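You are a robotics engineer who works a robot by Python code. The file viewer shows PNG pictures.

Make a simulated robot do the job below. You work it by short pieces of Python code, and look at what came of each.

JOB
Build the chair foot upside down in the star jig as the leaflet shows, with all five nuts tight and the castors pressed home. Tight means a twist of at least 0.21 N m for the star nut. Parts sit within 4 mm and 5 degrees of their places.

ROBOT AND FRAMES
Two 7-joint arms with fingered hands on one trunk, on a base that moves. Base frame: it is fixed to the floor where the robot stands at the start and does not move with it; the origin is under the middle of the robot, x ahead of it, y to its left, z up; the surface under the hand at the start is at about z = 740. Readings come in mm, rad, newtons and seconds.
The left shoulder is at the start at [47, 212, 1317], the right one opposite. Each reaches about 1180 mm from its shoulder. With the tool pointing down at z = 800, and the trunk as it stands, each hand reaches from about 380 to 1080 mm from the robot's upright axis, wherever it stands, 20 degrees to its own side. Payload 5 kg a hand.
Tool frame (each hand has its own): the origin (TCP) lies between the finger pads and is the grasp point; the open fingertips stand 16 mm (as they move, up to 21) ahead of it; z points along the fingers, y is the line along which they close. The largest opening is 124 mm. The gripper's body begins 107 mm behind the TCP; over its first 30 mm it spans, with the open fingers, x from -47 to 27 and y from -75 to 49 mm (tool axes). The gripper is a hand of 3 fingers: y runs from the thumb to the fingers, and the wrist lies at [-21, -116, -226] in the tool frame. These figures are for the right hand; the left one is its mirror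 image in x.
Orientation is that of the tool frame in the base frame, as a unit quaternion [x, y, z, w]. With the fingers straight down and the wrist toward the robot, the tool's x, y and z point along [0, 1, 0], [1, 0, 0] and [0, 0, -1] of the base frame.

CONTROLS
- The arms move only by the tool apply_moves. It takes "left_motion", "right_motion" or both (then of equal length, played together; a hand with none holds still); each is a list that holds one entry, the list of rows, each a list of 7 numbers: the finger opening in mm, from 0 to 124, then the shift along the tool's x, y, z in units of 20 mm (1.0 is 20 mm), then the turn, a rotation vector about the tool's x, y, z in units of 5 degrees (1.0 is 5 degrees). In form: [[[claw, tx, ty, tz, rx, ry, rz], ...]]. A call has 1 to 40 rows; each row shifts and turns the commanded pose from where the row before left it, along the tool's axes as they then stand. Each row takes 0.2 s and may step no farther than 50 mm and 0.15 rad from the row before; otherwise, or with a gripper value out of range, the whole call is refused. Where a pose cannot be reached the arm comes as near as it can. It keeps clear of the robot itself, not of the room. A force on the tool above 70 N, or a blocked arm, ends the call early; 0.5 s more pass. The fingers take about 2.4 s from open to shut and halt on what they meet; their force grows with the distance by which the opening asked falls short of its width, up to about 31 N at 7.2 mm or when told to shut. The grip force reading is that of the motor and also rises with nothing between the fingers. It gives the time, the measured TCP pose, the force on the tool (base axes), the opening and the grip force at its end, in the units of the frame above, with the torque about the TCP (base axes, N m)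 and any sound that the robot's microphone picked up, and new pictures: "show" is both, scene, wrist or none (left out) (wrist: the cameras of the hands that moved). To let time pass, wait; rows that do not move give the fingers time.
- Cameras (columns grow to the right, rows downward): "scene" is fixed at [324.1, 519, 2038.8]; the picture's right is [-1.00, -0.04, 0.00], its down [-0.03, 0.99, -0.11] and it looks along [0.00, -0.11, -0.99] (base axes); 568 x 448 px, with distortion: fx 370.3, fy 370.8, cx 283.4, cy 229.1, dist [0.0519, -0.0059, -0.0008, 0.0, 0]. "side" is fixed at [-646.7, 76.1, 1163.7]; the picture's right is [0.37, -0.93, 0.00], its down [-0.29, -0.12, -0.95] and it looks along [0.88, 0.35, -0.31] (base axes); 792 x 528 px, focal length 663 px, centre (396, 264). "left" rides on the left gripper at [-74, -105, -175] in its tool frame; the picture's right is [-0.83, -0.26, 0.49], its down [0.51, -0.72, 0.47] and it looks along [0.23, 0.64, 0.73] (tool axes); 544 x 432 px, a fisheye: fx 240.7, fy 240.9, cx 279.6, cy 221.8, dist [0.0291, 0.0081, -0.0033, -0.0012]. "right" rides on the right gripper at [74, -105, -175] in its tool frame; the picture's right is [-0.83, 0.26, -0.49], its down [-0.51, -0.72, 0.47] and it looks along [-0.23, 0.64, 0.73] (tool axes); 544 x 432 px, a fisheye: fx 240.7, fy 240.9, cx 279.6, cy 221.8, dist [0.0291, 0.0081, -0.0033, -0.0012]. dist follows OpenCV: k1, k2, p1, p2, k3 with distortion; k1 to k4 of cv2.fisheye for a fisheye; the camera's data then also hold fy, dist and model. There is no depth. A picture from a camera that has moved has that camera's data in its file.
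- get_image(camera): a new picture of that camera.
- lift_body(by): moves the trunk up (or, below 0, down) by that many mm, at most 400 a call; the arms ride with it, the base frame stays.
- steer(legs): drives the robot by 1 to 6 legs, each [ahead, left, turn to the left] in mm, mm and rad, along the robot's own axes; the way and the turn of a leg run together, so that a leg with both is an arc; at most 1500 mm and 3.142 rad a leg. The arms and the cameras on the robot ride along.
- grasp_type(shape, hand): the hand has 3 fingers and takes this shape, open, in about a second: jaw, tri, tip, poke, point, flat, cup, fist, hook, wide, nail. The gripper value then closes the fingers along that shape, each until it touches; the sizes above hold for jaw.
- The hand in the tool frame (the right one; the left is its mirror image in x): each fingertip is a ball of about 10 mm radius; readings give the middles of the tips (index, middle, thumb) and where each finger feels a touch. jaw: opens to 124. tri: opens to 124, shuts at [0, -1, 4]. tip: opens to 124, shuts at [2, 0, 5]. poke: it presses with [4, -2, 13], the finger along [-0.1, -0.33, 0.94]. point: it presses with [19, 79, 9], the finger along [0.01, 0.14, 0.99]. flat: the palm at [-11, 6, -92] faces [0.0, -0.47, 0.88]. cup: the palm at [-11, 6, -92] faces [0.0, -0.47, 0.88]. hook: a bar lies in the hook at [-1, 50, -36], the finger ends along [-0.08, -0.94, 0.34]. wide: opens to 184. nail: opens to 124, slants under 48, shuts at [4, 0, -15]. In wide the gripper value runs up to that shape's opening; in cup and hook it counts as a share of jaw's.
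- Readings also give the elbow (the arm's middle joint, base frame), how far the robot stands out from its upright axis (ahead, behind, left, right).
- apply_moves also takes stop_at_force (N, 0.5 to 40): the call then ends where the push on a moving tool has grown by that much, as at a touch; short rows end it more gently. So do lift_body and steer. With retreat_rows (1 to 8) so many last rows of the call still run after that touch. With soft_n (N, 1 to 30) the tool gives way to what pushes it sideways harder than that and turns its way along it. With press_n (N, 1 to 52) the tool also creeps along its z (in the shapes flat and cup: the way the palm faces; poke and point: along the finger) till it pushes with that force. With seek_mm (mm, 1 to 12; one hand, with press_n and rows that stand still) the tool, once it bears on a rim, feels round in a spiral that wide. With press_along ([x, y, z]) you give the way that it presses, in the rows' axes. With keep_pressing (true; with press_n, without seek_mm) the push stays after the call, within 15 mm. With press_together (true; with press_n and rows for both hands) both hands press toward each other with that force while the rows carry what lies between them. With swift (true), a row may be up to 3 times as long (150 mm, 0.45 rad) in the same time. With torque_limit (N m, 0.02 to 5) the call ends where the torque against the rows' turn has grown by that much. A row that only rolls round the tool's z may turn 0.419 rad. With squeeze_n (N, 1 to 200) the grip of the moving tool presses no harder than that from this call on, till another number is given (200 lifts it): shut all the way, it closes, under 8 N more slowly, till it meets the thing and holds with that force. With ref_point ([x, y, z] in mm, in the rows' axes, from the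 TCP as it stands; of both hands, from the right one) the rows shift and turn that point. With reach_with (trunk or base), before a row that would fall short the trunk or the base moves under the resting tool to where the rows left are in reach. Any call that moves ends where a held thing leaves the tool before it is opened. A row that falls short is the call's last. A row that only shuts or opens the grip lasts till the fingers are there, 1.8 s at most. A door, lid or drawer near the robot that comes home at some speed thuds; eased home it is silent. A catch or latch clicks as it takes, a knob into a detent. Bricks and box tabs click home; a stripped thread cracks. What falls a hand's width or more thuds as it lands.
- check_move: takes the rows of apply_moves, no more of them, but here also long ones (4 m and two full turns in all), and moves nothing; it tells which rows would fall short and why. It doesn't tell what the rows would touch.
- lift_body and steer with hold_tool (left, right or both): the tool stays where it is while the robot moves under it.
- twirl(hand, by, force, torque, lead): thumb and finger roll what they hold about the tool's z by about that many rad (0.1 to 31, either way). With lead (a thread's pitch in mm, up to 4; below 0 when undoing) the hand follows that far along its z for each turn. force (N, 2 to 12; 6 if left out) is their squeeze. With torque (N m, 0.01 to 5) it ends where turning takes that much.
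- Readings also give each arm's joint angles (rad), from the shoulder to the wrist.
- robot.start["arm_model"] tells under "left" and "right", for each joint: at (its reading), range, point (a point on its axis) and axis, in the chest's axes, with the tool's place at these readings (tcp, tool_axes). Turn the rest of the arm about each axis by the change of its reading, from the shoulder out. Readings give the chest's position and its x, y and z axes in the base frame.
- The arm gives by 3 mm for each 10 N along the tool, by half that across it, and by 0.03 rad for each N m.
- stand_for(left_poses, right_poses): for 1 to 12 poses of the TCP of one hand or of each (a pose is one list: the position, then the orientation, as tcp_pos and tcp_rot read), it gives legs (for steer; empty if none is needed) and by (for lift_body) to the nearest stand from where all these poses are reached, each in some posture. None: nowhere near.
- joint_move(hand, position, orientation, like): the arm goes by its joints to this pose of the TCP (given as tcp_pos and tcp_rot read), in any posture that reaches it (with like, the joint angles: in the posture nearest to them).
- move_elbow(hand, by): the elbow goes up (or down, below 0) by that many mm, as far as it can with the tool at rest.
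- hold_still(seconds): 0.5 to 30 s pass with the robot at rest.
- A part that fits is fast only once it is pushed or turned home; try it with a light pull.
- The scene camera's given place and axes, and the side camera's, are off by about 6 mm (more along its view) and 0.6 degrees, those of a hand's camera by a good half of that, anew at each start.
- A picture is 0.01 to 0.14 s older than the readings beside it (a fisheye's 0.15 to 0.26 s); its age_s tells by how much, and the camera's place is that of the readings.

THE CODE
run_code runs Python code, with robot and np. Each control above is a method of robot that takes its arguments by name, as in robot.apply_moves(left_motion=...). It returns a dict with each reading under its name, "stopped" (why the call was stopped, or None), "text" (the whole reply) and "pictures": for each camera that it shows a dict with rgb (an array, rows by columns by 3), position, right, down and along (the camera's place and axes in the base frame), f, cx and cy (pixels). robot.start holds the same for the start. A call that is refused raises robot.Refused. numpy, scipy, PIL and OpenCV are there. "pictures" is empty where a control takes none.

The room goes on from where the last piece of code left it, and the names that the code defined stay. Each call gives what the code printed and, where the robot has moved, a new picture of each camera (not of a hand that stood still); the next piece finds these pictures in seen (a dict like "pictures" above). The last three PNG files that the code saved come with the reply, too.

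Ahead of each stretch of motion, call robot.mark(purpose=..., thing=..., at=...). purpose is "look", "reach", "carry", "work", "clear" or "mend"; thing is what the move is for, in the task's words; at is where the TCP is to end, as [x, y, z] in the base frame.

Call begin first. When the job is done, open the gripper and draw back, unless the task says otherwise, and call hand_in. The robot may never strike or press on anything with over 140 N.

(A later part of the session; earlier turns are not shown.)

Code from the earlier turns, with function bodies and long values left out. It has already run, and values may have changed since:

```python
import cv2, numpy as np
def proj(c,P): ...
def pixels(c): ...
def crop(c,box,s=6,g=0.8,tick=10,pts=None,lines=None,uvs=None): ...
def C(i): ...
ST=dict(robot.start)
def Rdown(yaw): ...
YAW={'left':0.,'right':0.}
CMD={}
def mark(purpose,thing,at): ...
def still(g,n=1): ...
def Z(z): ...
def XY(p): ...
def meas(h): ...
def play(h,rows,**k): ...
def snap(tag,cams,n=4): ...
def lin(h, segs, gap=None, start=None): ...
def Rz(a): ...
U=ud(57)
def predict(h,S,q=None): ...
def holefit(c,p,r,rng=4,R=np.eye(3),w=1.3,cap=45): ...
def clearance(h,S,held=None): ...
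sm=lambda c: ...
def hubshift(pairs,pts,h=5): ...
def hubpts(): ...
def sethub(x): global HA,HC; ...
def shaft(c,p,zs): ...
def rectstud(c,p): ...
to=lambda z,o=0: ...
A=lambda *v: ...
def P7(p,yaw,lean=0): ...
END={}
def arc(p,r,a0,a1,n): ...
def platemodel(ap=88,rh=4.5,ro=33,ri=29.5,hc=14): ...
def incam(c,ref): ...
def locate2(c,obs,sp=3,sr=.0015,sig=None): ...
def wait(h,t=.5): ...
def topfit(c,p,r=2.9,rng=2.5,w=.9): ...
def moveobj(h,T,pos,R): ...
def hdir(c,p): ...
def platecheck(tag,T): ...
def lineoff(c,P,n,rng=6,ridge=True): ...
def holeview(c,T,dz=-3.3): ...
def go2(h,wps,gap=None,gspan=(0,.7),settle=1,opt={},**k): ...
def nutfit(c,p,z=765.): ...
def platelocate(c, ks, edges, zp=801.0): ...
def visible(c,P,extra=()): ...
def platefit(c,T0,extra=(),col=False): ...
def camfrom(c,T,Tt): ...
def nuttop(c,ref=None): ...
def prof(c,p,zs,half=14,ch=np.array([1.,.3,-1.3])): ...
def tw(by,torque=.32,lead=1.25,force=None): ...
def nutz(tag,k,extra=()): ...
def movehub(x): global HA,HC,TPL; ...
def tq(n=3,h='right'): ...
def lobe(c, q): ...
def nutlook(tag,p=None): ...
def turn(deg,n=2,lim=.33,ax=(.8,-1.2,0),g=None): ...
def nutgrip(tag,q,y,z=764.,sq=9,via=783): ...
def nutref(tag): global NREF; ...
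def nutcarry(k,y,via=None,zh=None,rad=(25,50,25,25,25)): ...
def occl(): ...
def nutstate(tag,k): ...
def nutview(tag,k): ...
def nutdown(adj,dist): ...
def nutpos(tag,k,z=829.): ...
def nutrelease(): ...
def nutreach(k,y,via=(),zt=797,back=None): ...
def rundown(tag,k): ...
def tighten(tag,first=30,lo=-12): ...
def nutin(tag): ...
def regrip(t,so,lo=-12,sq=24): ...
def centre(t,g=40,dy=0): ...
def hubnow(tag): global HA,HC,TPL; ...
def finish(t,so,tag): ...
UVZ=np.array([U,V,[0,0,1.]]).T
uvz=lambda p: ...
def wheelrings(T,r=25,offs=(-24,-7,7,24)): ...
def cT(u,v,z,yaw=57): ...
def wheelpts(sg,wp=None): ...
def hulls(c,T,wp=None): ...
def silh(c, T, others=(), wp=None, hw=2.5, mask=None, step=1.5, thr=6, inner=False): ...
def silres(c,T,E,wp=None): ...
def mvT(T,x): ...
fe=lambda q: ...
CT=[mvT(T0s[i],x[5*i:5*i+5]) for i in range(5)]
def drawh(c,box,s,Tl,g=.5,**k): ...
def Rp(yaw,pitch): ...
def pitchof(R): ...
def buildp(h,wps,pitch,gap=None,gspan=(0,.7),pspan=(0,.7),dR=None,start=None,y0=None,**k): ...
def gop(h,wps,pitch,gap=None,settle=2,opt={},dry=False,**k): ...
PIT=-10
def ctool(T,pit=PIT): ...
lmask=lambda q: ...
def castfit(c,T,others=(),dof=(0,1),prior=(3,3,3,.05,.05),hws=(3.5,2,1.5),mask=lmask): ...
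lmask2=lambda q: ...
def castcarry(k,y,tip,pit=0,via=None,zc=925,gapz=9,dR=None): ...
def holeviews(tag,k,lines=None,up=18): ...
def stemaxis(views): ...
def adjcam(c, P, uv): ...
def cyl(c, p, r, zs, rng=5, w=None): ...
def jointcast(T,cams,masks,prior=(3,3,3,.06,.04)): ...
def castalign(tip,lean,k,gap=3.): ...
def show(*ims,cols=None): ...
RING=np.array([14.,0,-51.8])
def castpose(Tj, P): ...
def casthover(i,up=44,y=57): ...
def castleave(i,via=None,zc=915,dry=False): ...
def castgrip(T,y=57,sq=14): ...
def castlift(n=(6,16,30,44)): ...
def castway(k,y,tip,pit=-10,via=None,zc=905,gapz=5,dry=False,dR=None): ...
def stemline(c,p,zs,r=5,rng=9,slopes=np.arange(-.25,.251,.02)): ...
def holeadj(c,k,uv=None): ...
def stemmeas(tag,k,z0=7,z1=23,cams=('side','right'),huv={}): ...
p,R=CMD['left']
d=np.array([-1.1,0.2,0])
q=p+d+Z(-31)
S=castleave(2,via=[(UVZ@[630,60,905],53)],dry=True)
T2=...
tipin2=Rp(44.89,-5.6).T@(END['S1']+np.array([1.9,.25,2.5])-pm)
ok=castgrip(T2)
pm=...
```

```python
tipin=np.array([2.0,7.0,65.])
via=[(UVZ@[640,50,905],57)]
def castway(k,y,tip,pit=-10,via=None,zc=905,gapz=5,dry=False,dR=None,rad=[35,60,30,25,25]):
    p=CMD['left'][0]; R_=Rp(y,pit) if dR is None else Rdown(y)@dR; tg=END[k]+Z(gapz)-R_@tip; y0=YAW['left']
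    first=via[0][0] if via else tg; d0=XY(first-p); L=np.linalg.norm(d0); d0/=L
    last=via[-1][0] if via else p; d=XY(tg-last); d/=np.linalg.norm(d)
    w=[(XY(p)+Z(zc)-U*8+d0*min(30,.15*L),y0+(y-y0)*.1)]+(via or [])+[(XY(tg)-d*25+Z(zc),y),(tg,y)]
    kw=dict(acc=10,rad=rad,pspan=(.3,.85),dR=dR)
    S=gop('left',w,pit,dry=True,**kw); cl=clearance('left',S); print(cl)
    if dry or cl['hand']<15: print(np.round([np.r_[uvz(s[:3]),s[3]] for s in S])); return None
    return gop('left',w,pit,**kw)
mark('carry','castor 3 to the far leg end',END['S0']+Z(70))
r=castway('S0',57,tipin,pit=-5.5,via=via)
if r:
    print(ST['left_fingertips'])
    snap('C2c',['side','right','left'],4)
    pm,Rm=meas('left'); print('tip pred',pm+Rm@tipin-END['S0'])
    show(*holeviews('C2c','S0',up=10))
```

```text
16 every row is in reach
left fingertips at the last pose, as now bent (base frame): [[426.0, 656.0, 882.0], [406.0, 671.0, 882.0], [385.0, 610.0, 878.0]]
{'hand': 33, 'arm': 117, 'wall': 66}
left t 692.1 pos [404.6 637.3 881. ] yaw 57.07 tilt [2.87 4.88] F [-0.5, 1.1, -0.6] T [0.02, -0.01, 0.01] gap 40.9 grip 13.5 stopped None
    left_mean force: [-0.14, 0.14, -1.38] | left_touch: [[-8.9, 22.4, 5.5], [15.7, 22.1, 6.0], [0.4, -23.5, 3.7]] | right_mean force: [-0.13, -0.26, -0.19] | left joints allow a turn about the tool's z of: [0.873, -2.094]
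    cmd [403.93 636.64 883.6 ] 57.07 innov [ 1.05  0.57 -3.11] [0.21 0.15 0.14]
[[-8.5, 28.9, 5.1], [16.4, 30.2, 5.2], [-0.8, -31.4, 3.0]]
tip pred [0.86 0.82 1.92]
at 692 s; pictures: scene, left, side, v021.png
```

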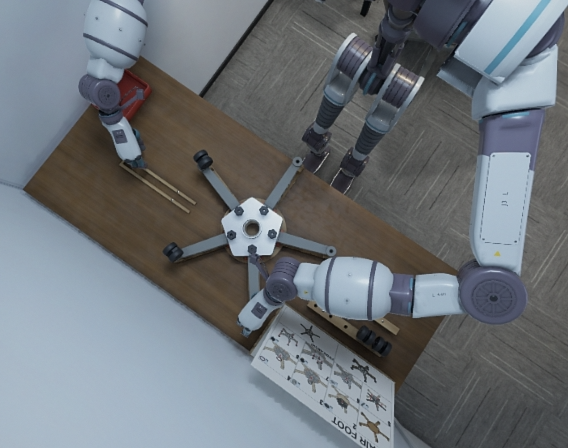

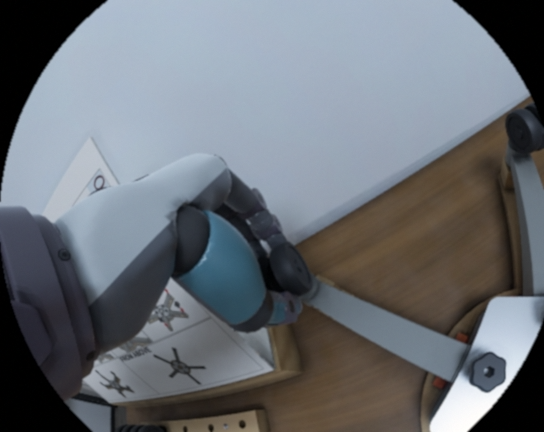

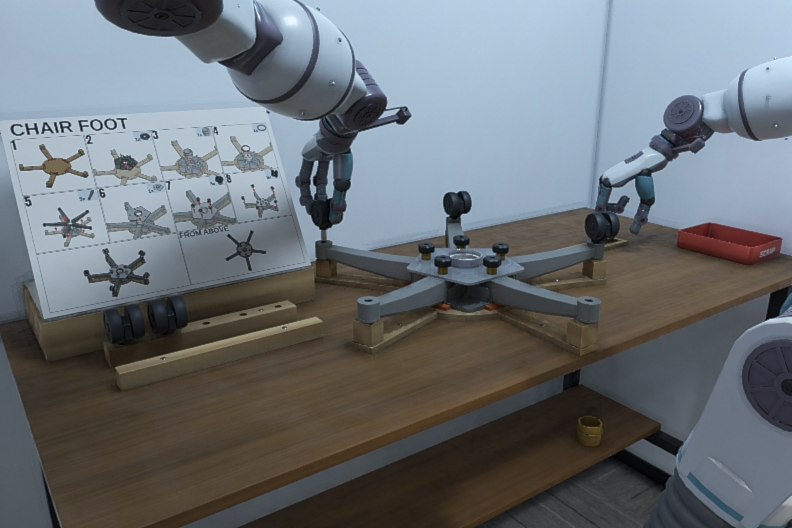

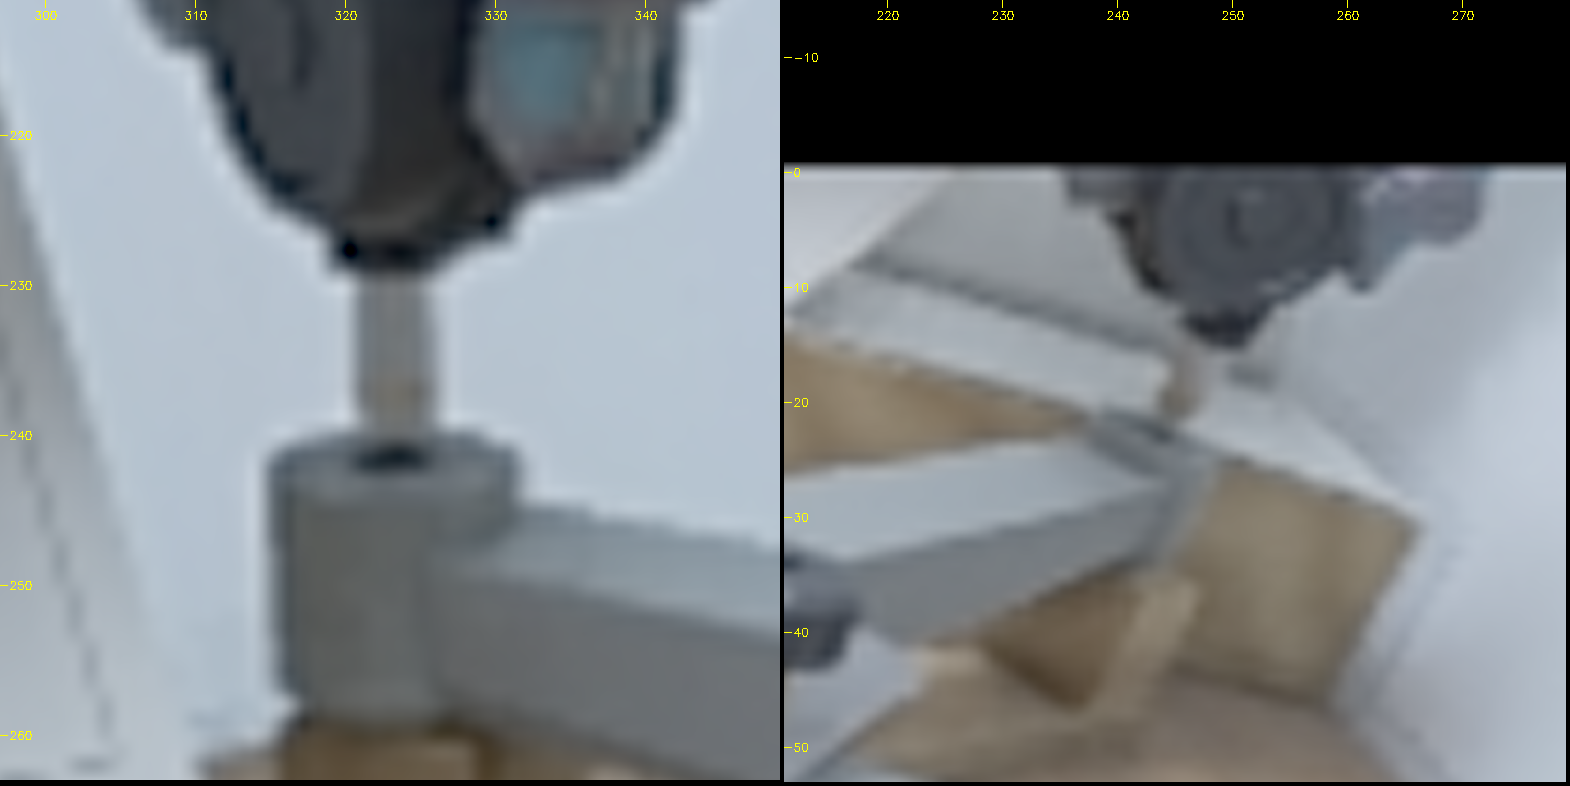

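```python
snap('C2c',['side','right'],10)
c=C('rightC2c'); E=END['S0']
P,s=holefit(c,E,5.5,rng=6,w=2.5); P2,s2=holefit(c,E,16.5,rng=6,w=2.5); print(P-E,s,proj(c,P),P2-E,s2,proj(c,P2))
c0=C('rightC2a'); P0,s0=holefit(c0,E,5.5,rng=6,w=2.5); print(proj(c0,P0),proj(c0,E),proj(c,E))
at,V_=stemmeas('C2c','S0',z0=5,z1=21)
cr_=V_[1][0]; d,n=hdir(cr_,E); print(d,n)
def planeview(c,E,w=25,z0=-25,z1=60,s=9,g=.8):
    d,n=hdir(c,E); a=np.arange(w,-w,-1/s); zz=np.arange(z1,z0,-1/s); P=E+a[None,:,None]*n+zz[:,None,None]*np.array([0,0,1.])
    uv=proj(c,P.reshape(-1,3)).reshape(len(zz),len(a),2).astype(np.float32); im=cv2.remap(pixels(c).astype(np.float32),uv[...,0],uv[...,1],cv2.INTER_CUBIC)
    im=np.clip(255*(np.clip(im,0,255)/np.percentile(im,99.5))**g,0,255).astype(np.uint8).copy()
    for o in (-5,5,-17,17):
        x=int((w-o)*s)
        for y in range(0,len(zz),18): cv2.line(im,(x,y),(x,y+5),(255,0,0) if abs(o)<6 else (0,160,0),1)
    cv2.line(im,(0,int(z1*s)),(30,int(z1*s)),(255,0,0),1)
    return im
show(planeview(V_[0][0],E),planeview(cr_,E),planeview(adjcam(c0,E,proj(c0,P0)),E))
```

```text
[ 1.16 -1.87  0.  ] 4.577310562133789 [243.59  22.49] [-4.09 -0.63  0.  ] 3.154789447784424 [242.37  21.65]
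[243.42  22.69] [243.68  22.34] [243.63  22.32]
S0 hole [323.24 241.56] 6.1
stem: score 20.1 off -0.4 slope -0.03
[323.2 230.8] [323.24 239.01]
S0 hole [243.59  22.49] 4.6
stem: score 13.1 off -0.2 slope 0.07
[246.93  15.82] [244.66  21.04]
[0.94 0.45 1.  ]
[0.75 0.22 5.  ]
[ 0.   -0.72 21.  ]
[-0.48  0.87  0.  ] [-0.87 -0.48  0.  ]
at 692 s; pictures: v022.png
```

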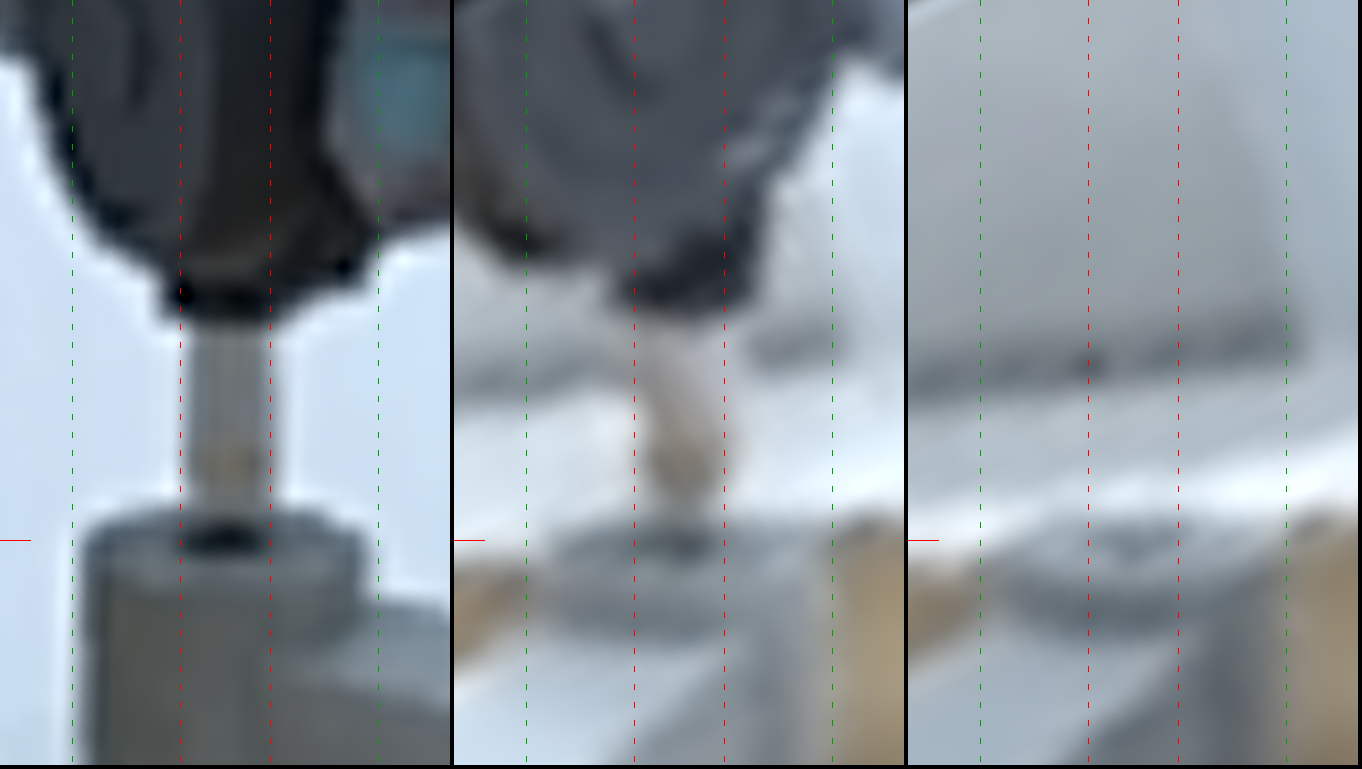

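```python
def castdown(d,depth=31,f=4.5):
    p,R=CMD['left']; pm=meas('left')[0]; d=np.r_[d[:2],0]; q=p+d+Z(-depth)
    r=play('left',lin('left',[(p+d+Z(-1),R,1),(p+d+Z(-9),R,3),(q,R,5)])+still(0,1),stop_at_force=f)
    print(meas('left')[0]-pm,'snap' in r['text']); return r
mark('carry','castor 3 into the leg-end hole',CMD['left'][0]+Z(-26))
r=castdown([-.7,-.2])
snap('C2e',['side','right'],3)
show(planeview(adjcam(C('sideC2e'),E,(323.24,241.56)),E),planeview(C('rightC2e'),E))
```

```text
left t 694.6 pos [403.8 635.6 857.5] yaw 57.18 tilt [2.79 5.02] F [-1.0, 0.2, 1.1] T [-0.04, -0.03, 0.06] gap 36.5 grip 13.5 stopped stopped in row 10 (left hand): the force on the tool changed by as much as was asked; the commanded pose now lies on the row's line, as far along as the tool got
    left_touch: [[-8.4, 22.0, 5.4], [15.6, 22.3, 4.0], [-0.4, -23.9, 2.7]] | left joints allow a turn about the tool's z of: [0.873, -2.269] | stopped in row 10 (left hand): the force on the tool changed by as much as was asked; the commanded pose now lies on the row's line, as far along as the tool got
    cmd [403.47 635.8  857.23] 57.18 innov [ 0.24 -0.64  4.63] [0.23 0.16 0.21]
[ -1.24  -1.23 -24.08] False
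at 695 s; pictures: scene, left, side, v023.png
```

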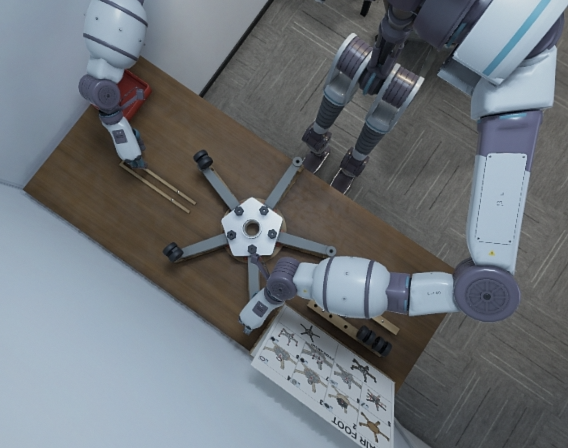

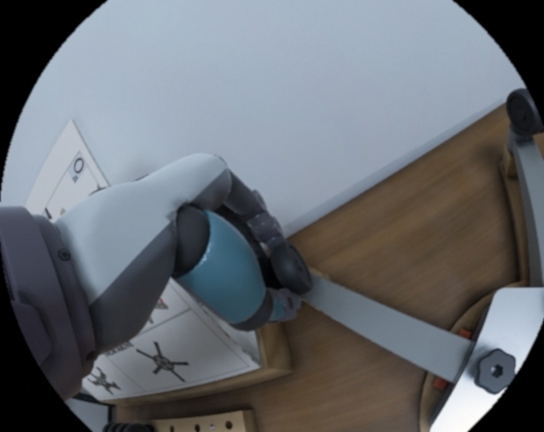

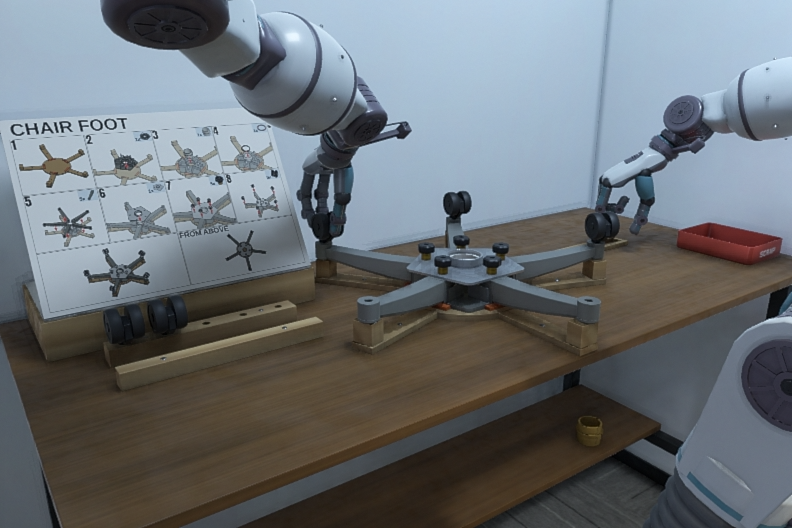

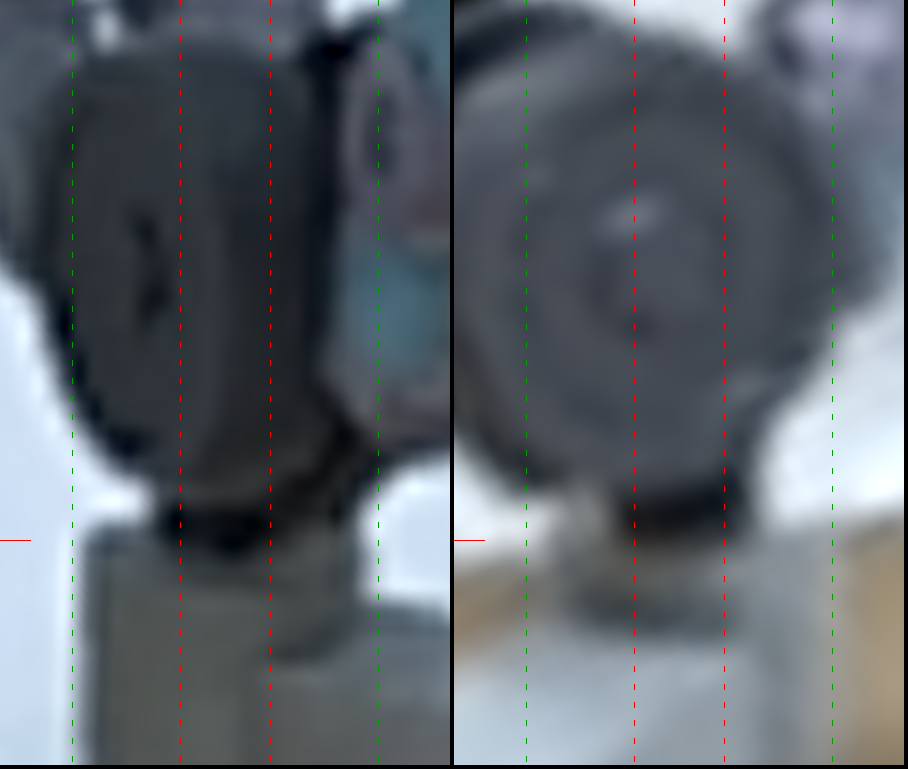

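```python
p,R=CMD['left']; pm=meas('left')[0]
mark('work','castor 3, press home',p+Z(-3))
r=play('left',lin('left',[(p+Z(-7),R,3)])+still(0,1),stop_at_force=9)
print(meas('left')[0]-pm,'snap' in r['text'])
snap('C2f',['side','right'],3)
show(planeview(adjcam(C('sideC2f'),E,(323.24,241.56)),E),planeview(C('rightC2f'),E))
```

```text
left t 696.0 pos [402.8 637.4 855.9] yaw 57.18 tilt [2.87 4.88] F [-0.1, 1.9, 1.9] T [-0.14, 0.04, 0.05] gap 36.7 grip 13.6 stopped stopped in row 4 (left hand): the force on the tool changed by as much as was asked; the commanded pose now lies on the row's line, as far along as the tool got
    left_touch: [[-7.8, 23.2, 5.2], [16.3, 22.7, 3.2], [0.1, -23.6, 2.6]] | left joints allow a turn about the tool's z of: [0.873, -2.269] | heard: snap | stopped in row 4 (left hand): the force on the tool changed by as much as was asked; the commanded pose now lies on the row's line, as far along as the tool got
    cmd [402.72 637.04 855.66] 57.18 innov [-0.75  1.24  5.42] [-0.02 -0.01  0.06]
[-0.77  1.52 -1.01] True
at 696 s; pictures: scene, side, v024.png
```

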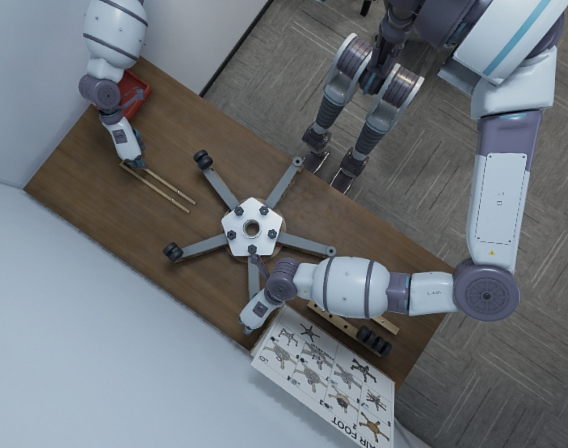

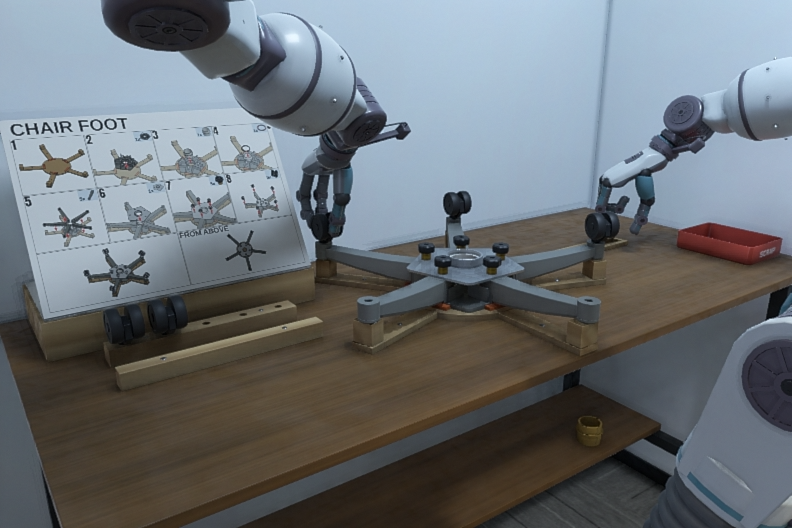

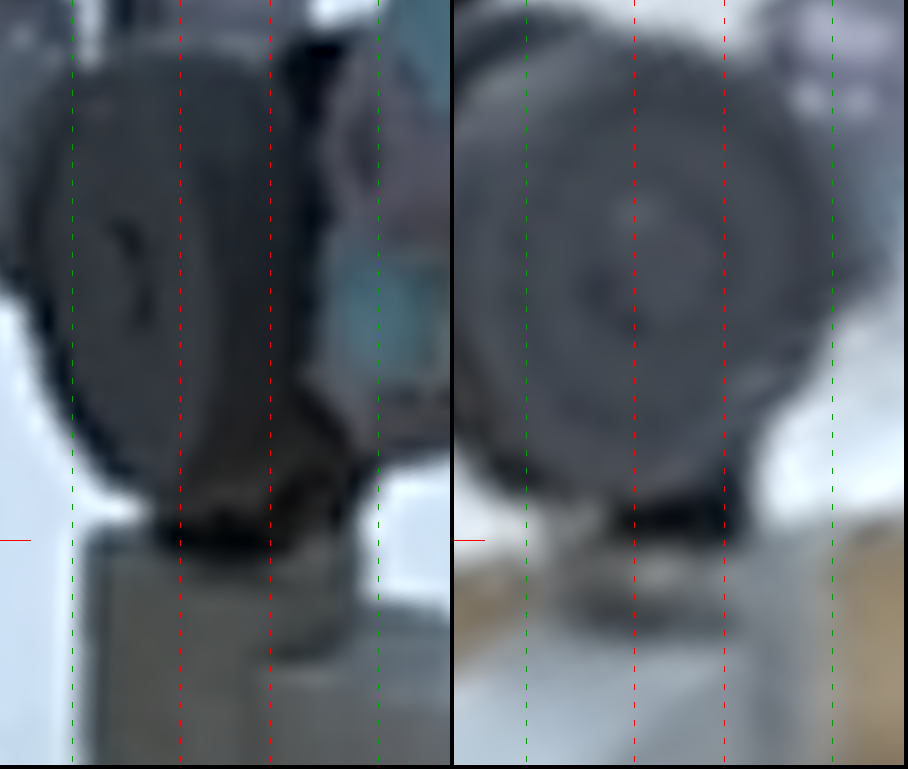

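```python
def castleave(i,via=None,zc=915,dry=False):
    p,R=CMD['left']; y0=YAW['left']; tg=casthover(i); d0=XY((via[0][0] if via else tg)-p); d0/=np.linalg.norm(d0); d=XY(tg-(via[-1][0] if via else p)); d/=np.linalg.norm(d)
    top=p-R[:,2]*48; top2=XY(top)+Z(zc)+d0*20
    w=[(top,y0),(top2,y0+(57-y0)*.1)]+(via or [])+[(XY(tg)-U*12-d*20+Z(zc-25),57),(tg,57)]
    kw=dict(acc=11,rad=[15,30,50,40,25],pspan=(.25,.8))
    S=gop('left',w,PIT,62,dry=True,**kw); cl=clearance('left',S); print(cl); print(np.round([np.r_[uvz(s[:3]),s[3]] for s in S])[:9].tolist())
    if dry or cl['hand']<15: return None
    return gop('left',w,PIT,62,**kw)
mark('clear','castor 3, let go',CMD['left'][0])
r=play('left',still(62,1))
mark('reach','castor 4',casthover(3))
r=castleave(3,via=[(UVZ@[625,35,912],57)])
if r:
    snap('C3a',['left','side','scene','right'],4)
    c=C('leftC3a')
    T3=castfit(c,CT[3],[CT[4]],dof=(0,1,4))
    hubnow('C3a')
    u,v=np.round(proj(c,CT[3][0]))
    show(drawh(c,(u-70,v-70,u+70,v+70),5.5,[T3,CT[4]]),*holeviews('C3a','S0',up=28)[:1])
```

```text
left t 697.6 pos [403.1 637.2 855. ] yaw 57.18 tilt [2.9  4.99] F [-0.1, -0.6, -1.2] T [-0.02, -0.01, 0.03] gap 63.3 grip 0.0 stopped None
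    left_mean force: [-0.56, 1.0, 1.42] | right_mean force: [-0.01, 0.06, -0.05] | left joints allow a turn about the tool's z of: [0.873, -2.269]
    cmd [403.07 636.98 855.13] 57.18 innov [ 0.59 -0.09 -0.88] [ 0.11 -0.03 -0.04]
18 every row is in reach
left fingertips at the last pose, as now bent (base frame): [[77.0, 740.0, 849.0], [57.0, 754.0, 851.0], [25.0, 675.0, 837.0]]
{'hand': 29, 'arm': 107, 'wall': 67}
[[753.0, 9.0, 863.0, 57.0], [751.0, 9.0, 881.0, 57.0], [742.0, 10.0, 907.0, 57.0], [704.0, 18.0, 914.0, 57.0], [665.0, 27.0, 913.0, 57.0], [635.0, 54.0, 911.0, 57.0], [623.0, 93.0, 908.0, 57.0], [620.0, 133.0, 905.0, 57.0], [618.0, 174.0, 902.0, 57.0]]
left t 701.4 pos [ 47.6 711.3 846.6] yaw 56.98 tilt [5.29 8.2 ] F [-0.1, 0.4, 0.5] T [-0.01, 0.0, 0.01] gap 62.8 grip 0.1 stopped None
    left_mean force: [-0.03, -0.02, 0.0] | right_mean force: [0.08, -0.2, 0.32] | left joints allow a turn about the tool's z of: [0.698, -2.443]
    cmd [ 47.92 711.12 847.25] 56.98 innov [-0.21  0.34 -0.73] [-0.13  0.11 -0.02]
castor fit n 66 med 0.21 shift uvz [1.44 0.96 0.  ] [ 0.  -0.4]
hub shift [-1.51 -1.45 -0.17] 17 0.11822479119052787
change [ 0.12 -0.02 -0.11]
[428.59 379.56   0.  ] 21.425966465303375
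at 701 s; pictures: scene, left, side, v025.png
```

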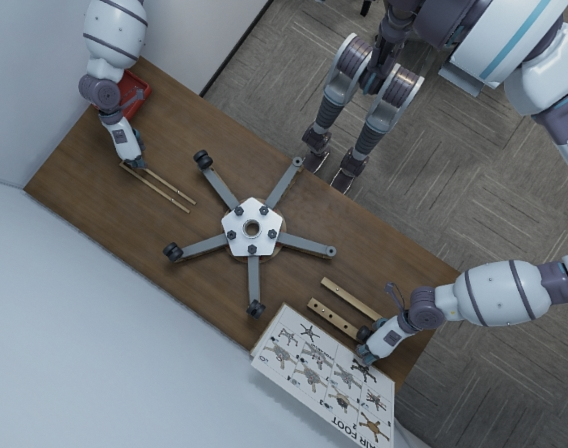

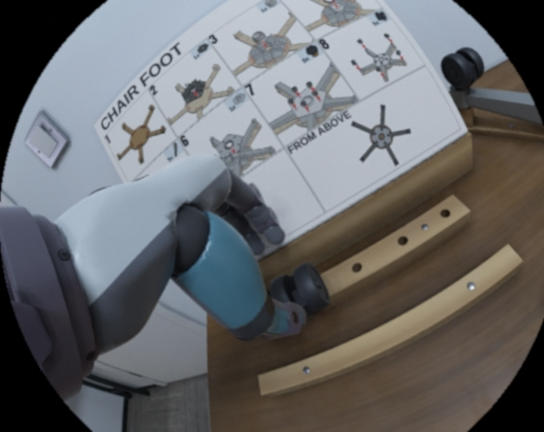

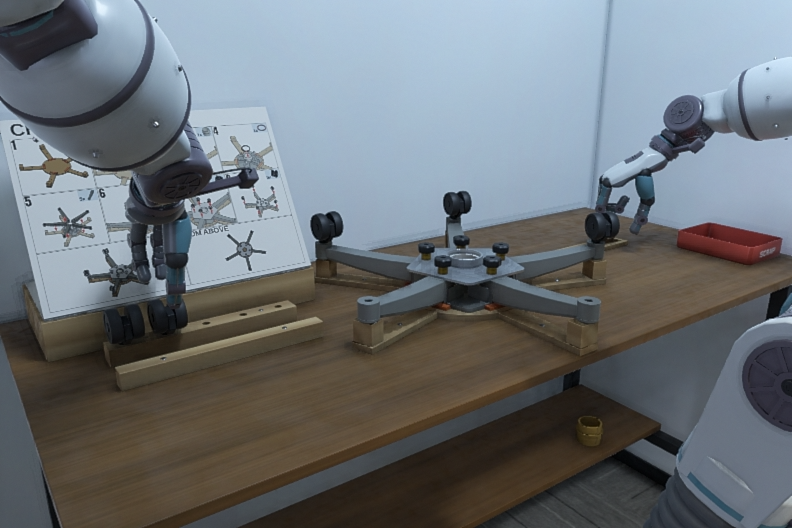

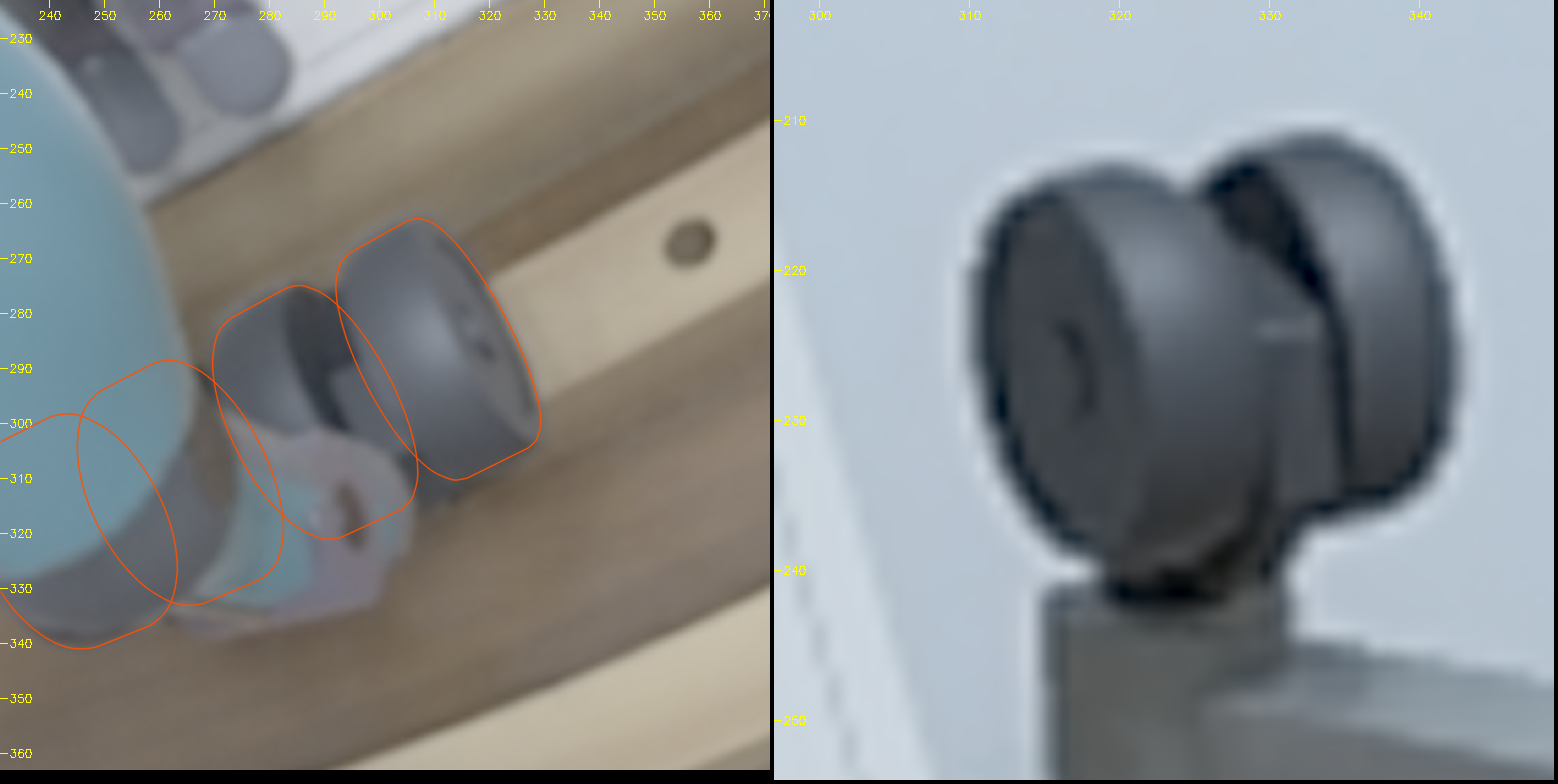

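```python
tipin=np.array([2.0,7.0,65.])
def trywp(k,y,via=None,zc=905,pit=-5.5):
    p=CMD['left'][0]; R_=Rp(y,pit); tg=END[k]+Z(5)-R_@tipin; y0=YAW['left']
    w=[(XY(p)+Z(zc)-U*20,y0)]+(via or [])+[(XY(tg)+Z(zc),y),(tg,y),(tg+Z(-30),y)]
    rows,S=buildp('left',w,pit,62,acc=14,rad=[35,60,30,25,25],pspan=(.3,.85))
    t=robot.check_move(left_motion=[rows[:40]])['text']; pr=predict('left',S)[-1]
    print(k,y,len(rows),t.split('\n')[0][:200],np.round(pr[0],2),np.round(uvz(pr[1])))
for y in (-40,-20,0,20,40,57,75,94): trywp('S3',y)
for y in (40,57,75,95,114): trywp('S4',y)
print([ (np.round(j['range'],2).tolist()) for j in robot.start['arm_model']['left']['joints']] if 'joints' in robot.start['arm_model']['left'] else robot.start['arm_model']['left'].keys())
```

```text
S3 -40 20 every row is in reach [ 1.19  0.71 -1.83  2.3   0.86 -0.77  0.  ] [ 342.  400. 1171.]
S3 -20 20 every row is in reach [ 1.07  0.74 -1.79  2.37  0.48 -0.9   0.49] [ 312.  408. 1139.]
S3 0 20 left hand would fall short: row 15, 16 (row 15: joint 4 at its end (1 is at the shoulder); short by 41.0 mm and 0.07 rad; another posture of the arm reaches the last pose; with reach_with the robot lo [ 0.42  0.67 -1.2   2.42  0.25 -1.24  0.41] [131. 385. 995.]
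S3 20 20 left hand would fall short: row 13, 14, 15, 16 (row 13: joint 4 at its end (1 is at the shoulder); short by 21.0 mm and 0.017 rad; another posture of the arm reaches the last pose; with reach_with the [-0.34  0.07 -0.58  2.44 -0.11 -1.34 -0.18] [-184.  127.  936.]
S3 40 20 left hand would fall short: row 12, 13, 14, 15, 16 (row 12: joint 4 at its end (1 is at the shoulder); short by 10.0 mm and 0.0 rad; another posture of the arm reaches the last pose; with reach_with t [-0.54 -0.18 -0.56  2.42 -0.44 -1.2  -0.08] [-258.    8.  992.]
S3 57 20 left hand would fall short: row 12, 13, 14 (row 12: joint 4 at its end (1 is at the shoulder); short by 11.0 mm and 0.0 rad; another posture of the arm reaches the last pose; with reach_with the robot [-0.53 -0.17 -0.66  2.38 -0.73 -1.23  0.32] [-257.   10.  991.]
S3 75 20 every row is in reach [ 0.05  0.23 -1.13  2.32 -0.67 -1.9   1.18] [-15. 189. 900.]
S3 94 20 left hand would fall short: row 17 (row 17: the arm would meet the robot's body; short by 40.0 mm and 0.035 rad; no clear posture reaches the last pose from here; it does with the base 100.0 mm ahead  [ 1.37  0.11 -2.11  2.23  0.8  -1.93  2.86] [ 458.  133. 1190.]
S4 40 12 every row is in reach [ 1.14  1.18 -1.73  2.3   0.25 -0.94  1.28] [ 193.  541. 1250.]
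S4 57 13 every row is in reach [ 1.1   1.11 -1.71  2.32  0.2  -1.21  1.56] [ 213.  525. 1226.]
S4 75 13 every row is in reach [ 1.09  1.01 -1.69  2.32  0.22 -1.48  1.83] [ 242.  499. 1202.]
S4 95 13 every row is in reach [ 1.1   0.9  -1.67  2.28  0.34 -1.74  2.13] [ 276.  466. 1181.]
S4 114 13 every row is in reach [ 1.11  0.81 -1.65  2.21  0.5  -1.92  2.42] [ 305.  436. 1168.]
dict_keys(['at', 'range', 'point', 'axis', 'slides', 'tcp', 'tool_axes'])
at 701 s; pictures: scene, side
```

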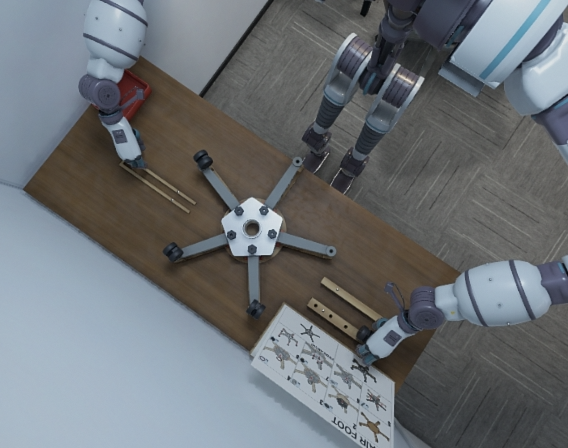

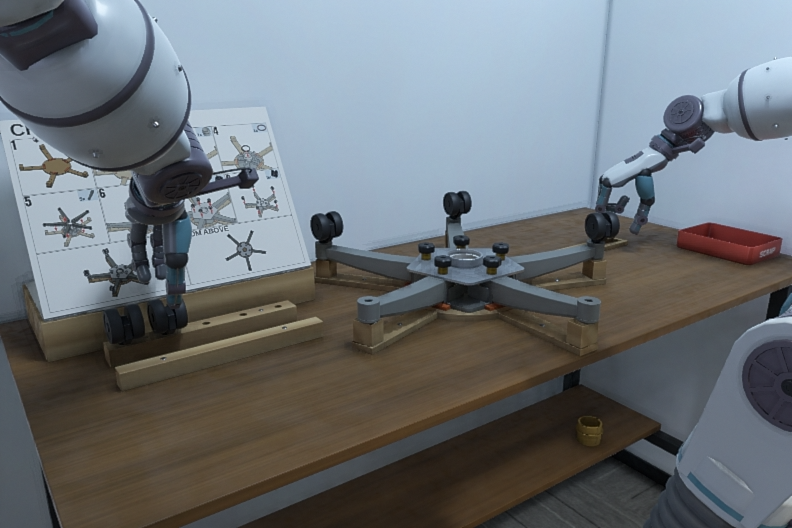

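```python
mark('reach','castor 4',T3[0])
ok=castgrip(T3)
if ok and ST['left_grip_force']>8:
    mark('carry','castor 4',CMD['left'][0]+Z(44))
    r=castlift(); print(ST['left_fingertips'])
    snap('C3b',['left','side'],4)
    pm,Rm=meas('left')
    Tg=(pm+Rm@np.array([2.5,-3,6.]),Rz(57)@np.eye(3))
    c=C('sideC3b'); u,v=np.round(proj(c,pm+Z(-25))); u0=proj(c,Tg[0])
    smask=lambda q: q[0]<u0[0]-6 or q[1]>u0[1]+12
    Tj=jointcast(Tg,[C('leftC3b'),c],[lmask2,smask]); print(Rm.T@(Tj[0]-pm),proj(c,Tj[0]+Tj[1]@RING))
    box=(250,235,335,320)
    show(crop(C('leftC1c'),box,6,g=.5),crop(C('leftC2c'),box,6,g=.5),crop(C('leftC3b'),box,6,g=.5))
```

```text
left t 703.5 pos [ 49.2 712.7 803.2] yaw 56.98 tilt [5.29 8.2 ] F [0.6, -0.2, 0.3] T [-0.02, 0.01, 0.0] gap 62.8 grip 0.0 stopped None
    left joints allow a turn about the tool's z of: [5.411, -2.618]
    cmd [ 48.26 712.71 803.71] 56.98 innov [ 0.98  0.09 -0.71] [-0.16  0.14 -0.02]
left t 705.0 pos [ 49.  712.5 803.2] yaw 56.98 tilt [5.29 8.2 ] F [-0.1, -1.3, -0.7] T [-0.03, 0.0, -0.01] gap 43.7 grip 13.7 stopped None
    left_mean force: [-0.08, -0.18, 0.18] | left_touch: [[-7.6, 22.5, 5.4], [14.9, 22.4, 5.0], [0.2, -25.7, 3.8]] | right_mean force: [0.04, 0.0, -0.16] | left joints allow a turn about the tool's z of: [5.411, -2.618]
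    cmd [ 48.19 712.73 803.64] 56.98 innov [-0.23  0.19 -0.42] [-0.09  0.14  0.04]
[[-8.1, 29.1, 3.9], [14.3, 30.5, 4.5], [0.1, -32.2, 2.5]]
left t 707.5 pos [ 48.8 715.6 846.5] yaw 56.98 tilt [5.29 8.2 ] F [0.1, 1.3, -1.3] T [0.02, -0.01, 0.01] gap 41.9 grip 14.0 stopped None
    left_mean force: [0.01, -0.13, -0.45] | left_touch: [[-8.1, 21.8, 5.6], [15.4, 21.7, 5.2], [0.5, -24.8, 4.3]] | right_mean force: [0.02, -0.03, 0.54] | left joints allow a turn about the tool's z of: [0.698, -2.443]
    cmd [ 48.36 713.18 847.77] 56.98 innov [0.68 1.84 0.48] [-0.05  0.1   0.02]
[[-7.7, 29.1, 5.3], [14.9, 30.2, 5.4], [0.1, -32.2, 2.5]]
[58, 46] med 0.17 [ 0.97 -0.98  0.57] roll,yaw [ 0.96 -0.31]
[ 1.15 -3.19  5.39] [163.52 315.79]
at 708 s; pictures: scene, left, side, v026.png
```

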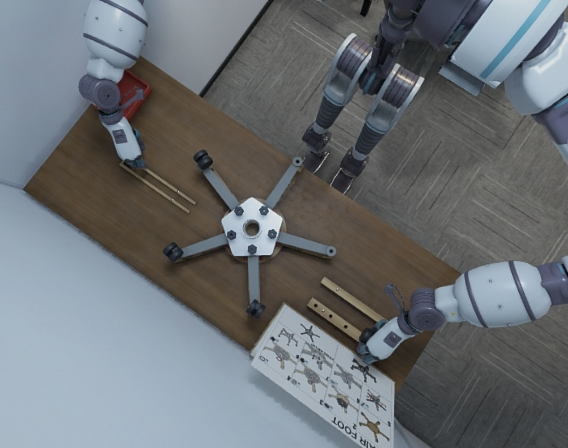

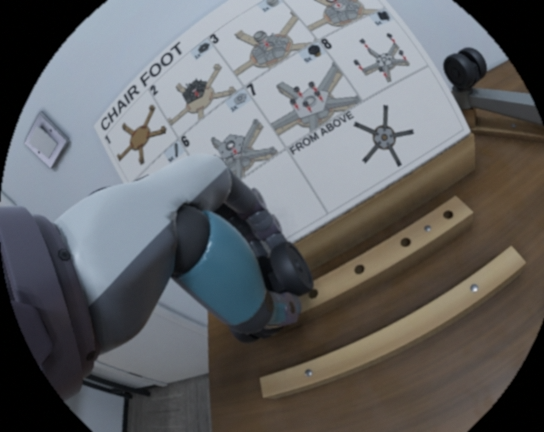

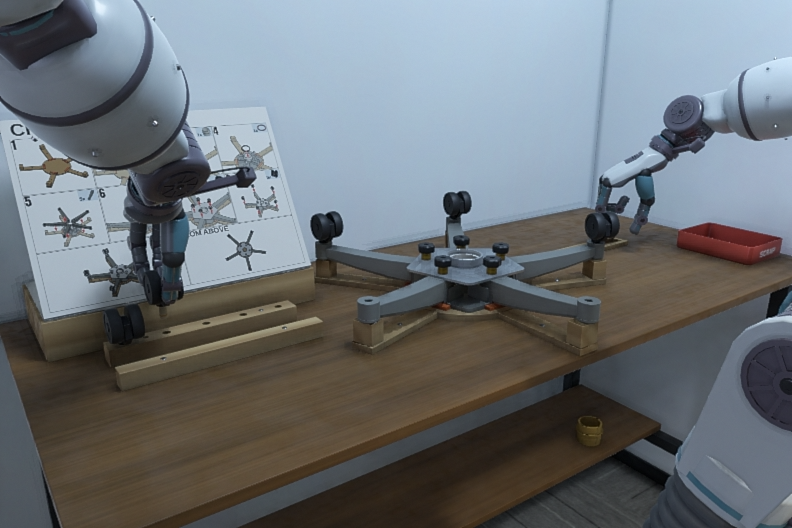

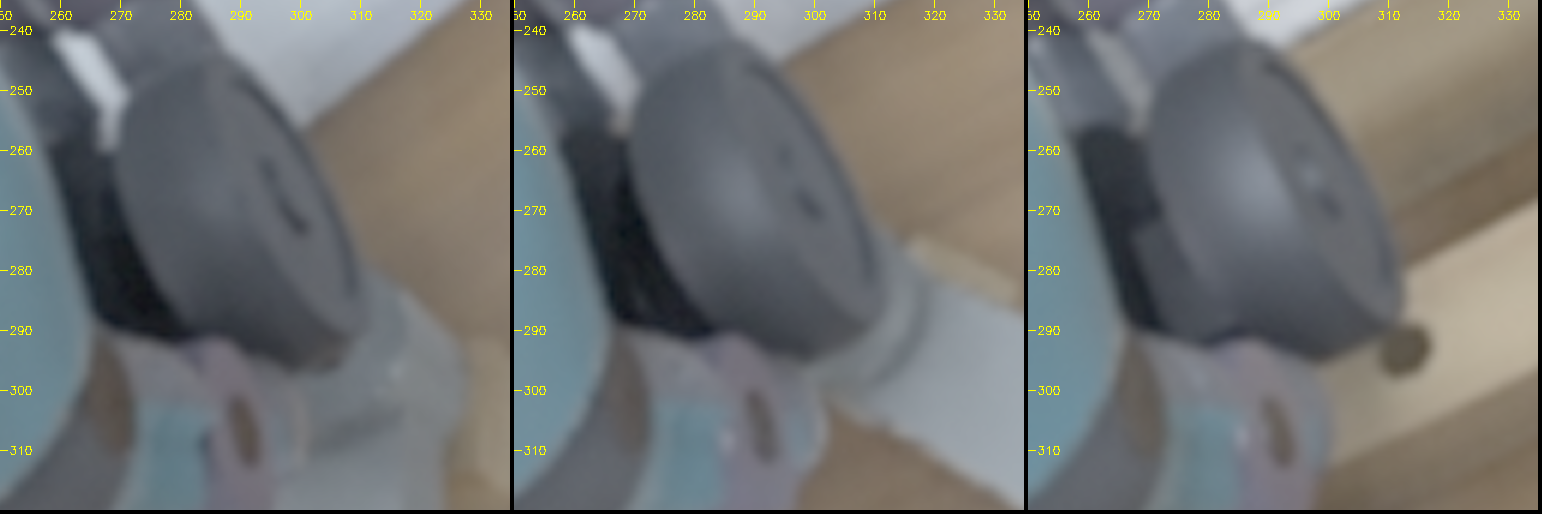

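```python
tipin=np.array([1.5,6.3,64.5])
c=C('sideC3a'); P,s=holefit(c,END['S3'],5.5,rng=6,w=2.); hS3=proj(c,P); print(hS3,proj(c,END['S3']),s)
c=C('sceneC3a'); 
for k in ('S3','S4'):
    P,s=holefit(c,END[k],5.5,rng=5,w=3.); print(k,'scene',P-END[k],s)
mark('carry','castor 4 to the near leg end',END['S3']+Z(70))
r=castway('S3',-45,tipin,pit=-5.5,gapz=6)
if r:
    print(ST['left_fingertips'])
    snap('C3c',['side','left','scene'],5)
    pm,Rm=meas('left'); print('tip pred',pm+Rm@tipin-END['S3'])
    E=END['S3']; cs_=adjcam(C('sideC3c'),E,hS3); a,b=stemline(cs_,E,E[2]+np.arange(7,23.1,2))
    show(planeview(cs_,E),crop(C('leftC3c'),(260,235,345,320),9,g=.6))
```

```text
[588.52 300.14] [589.39 300.1 ] 7.577237129211426
S3 scene [-1.6   1.36  0.  ] 9.275604248046875
S4 scene [ 1.09 -0.39  0.  ] 9.260149002075195
22 every row is in reach
left fingertips at the last pose, as now bent (base frame): [[292.0, 129.0, 882.0], [309.0, 144.0, 883.0], [254.0, 177.0, 879.0]]
{'hand': 32, 'arm': 206, 'wall': 198}
left t 712.0 pos [275.  154.3 883.6] yaw -45.05 tilt [ 4.1  -3.63] F [0.0, -0.5, 0.0] T [0.01, 0.0, 0.0] gap 40.1 grip 13.9 stopped None
    left_mean force: [0.04, -0.76, -1.75] | left_touch: [[-7.4, 21.9, 5.7], [14.3, 22.2, 5.2], [0.0, -25.8, 3.9]] | right_mean force: [-0.4, -0.31, 0.37] | left joints allow a turn about the tool's z of: [0.349, -1.92]
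    cmd [275.47 155.59 884.22] -45.05 innov [-0.29 -1.95 -1.04] [ 0.31 -0.2   0.03]
[[-7.9, 28.4, 5.1], [14.6, 29.1, 4.4], [0.0, -31.8, 4.1]]
tip pred [-0.07 -1.59  4.95]
stem: score 9.6 off -2.6 slope 0.01
at 712 s; pictures: scene, left, side, v027.png
```

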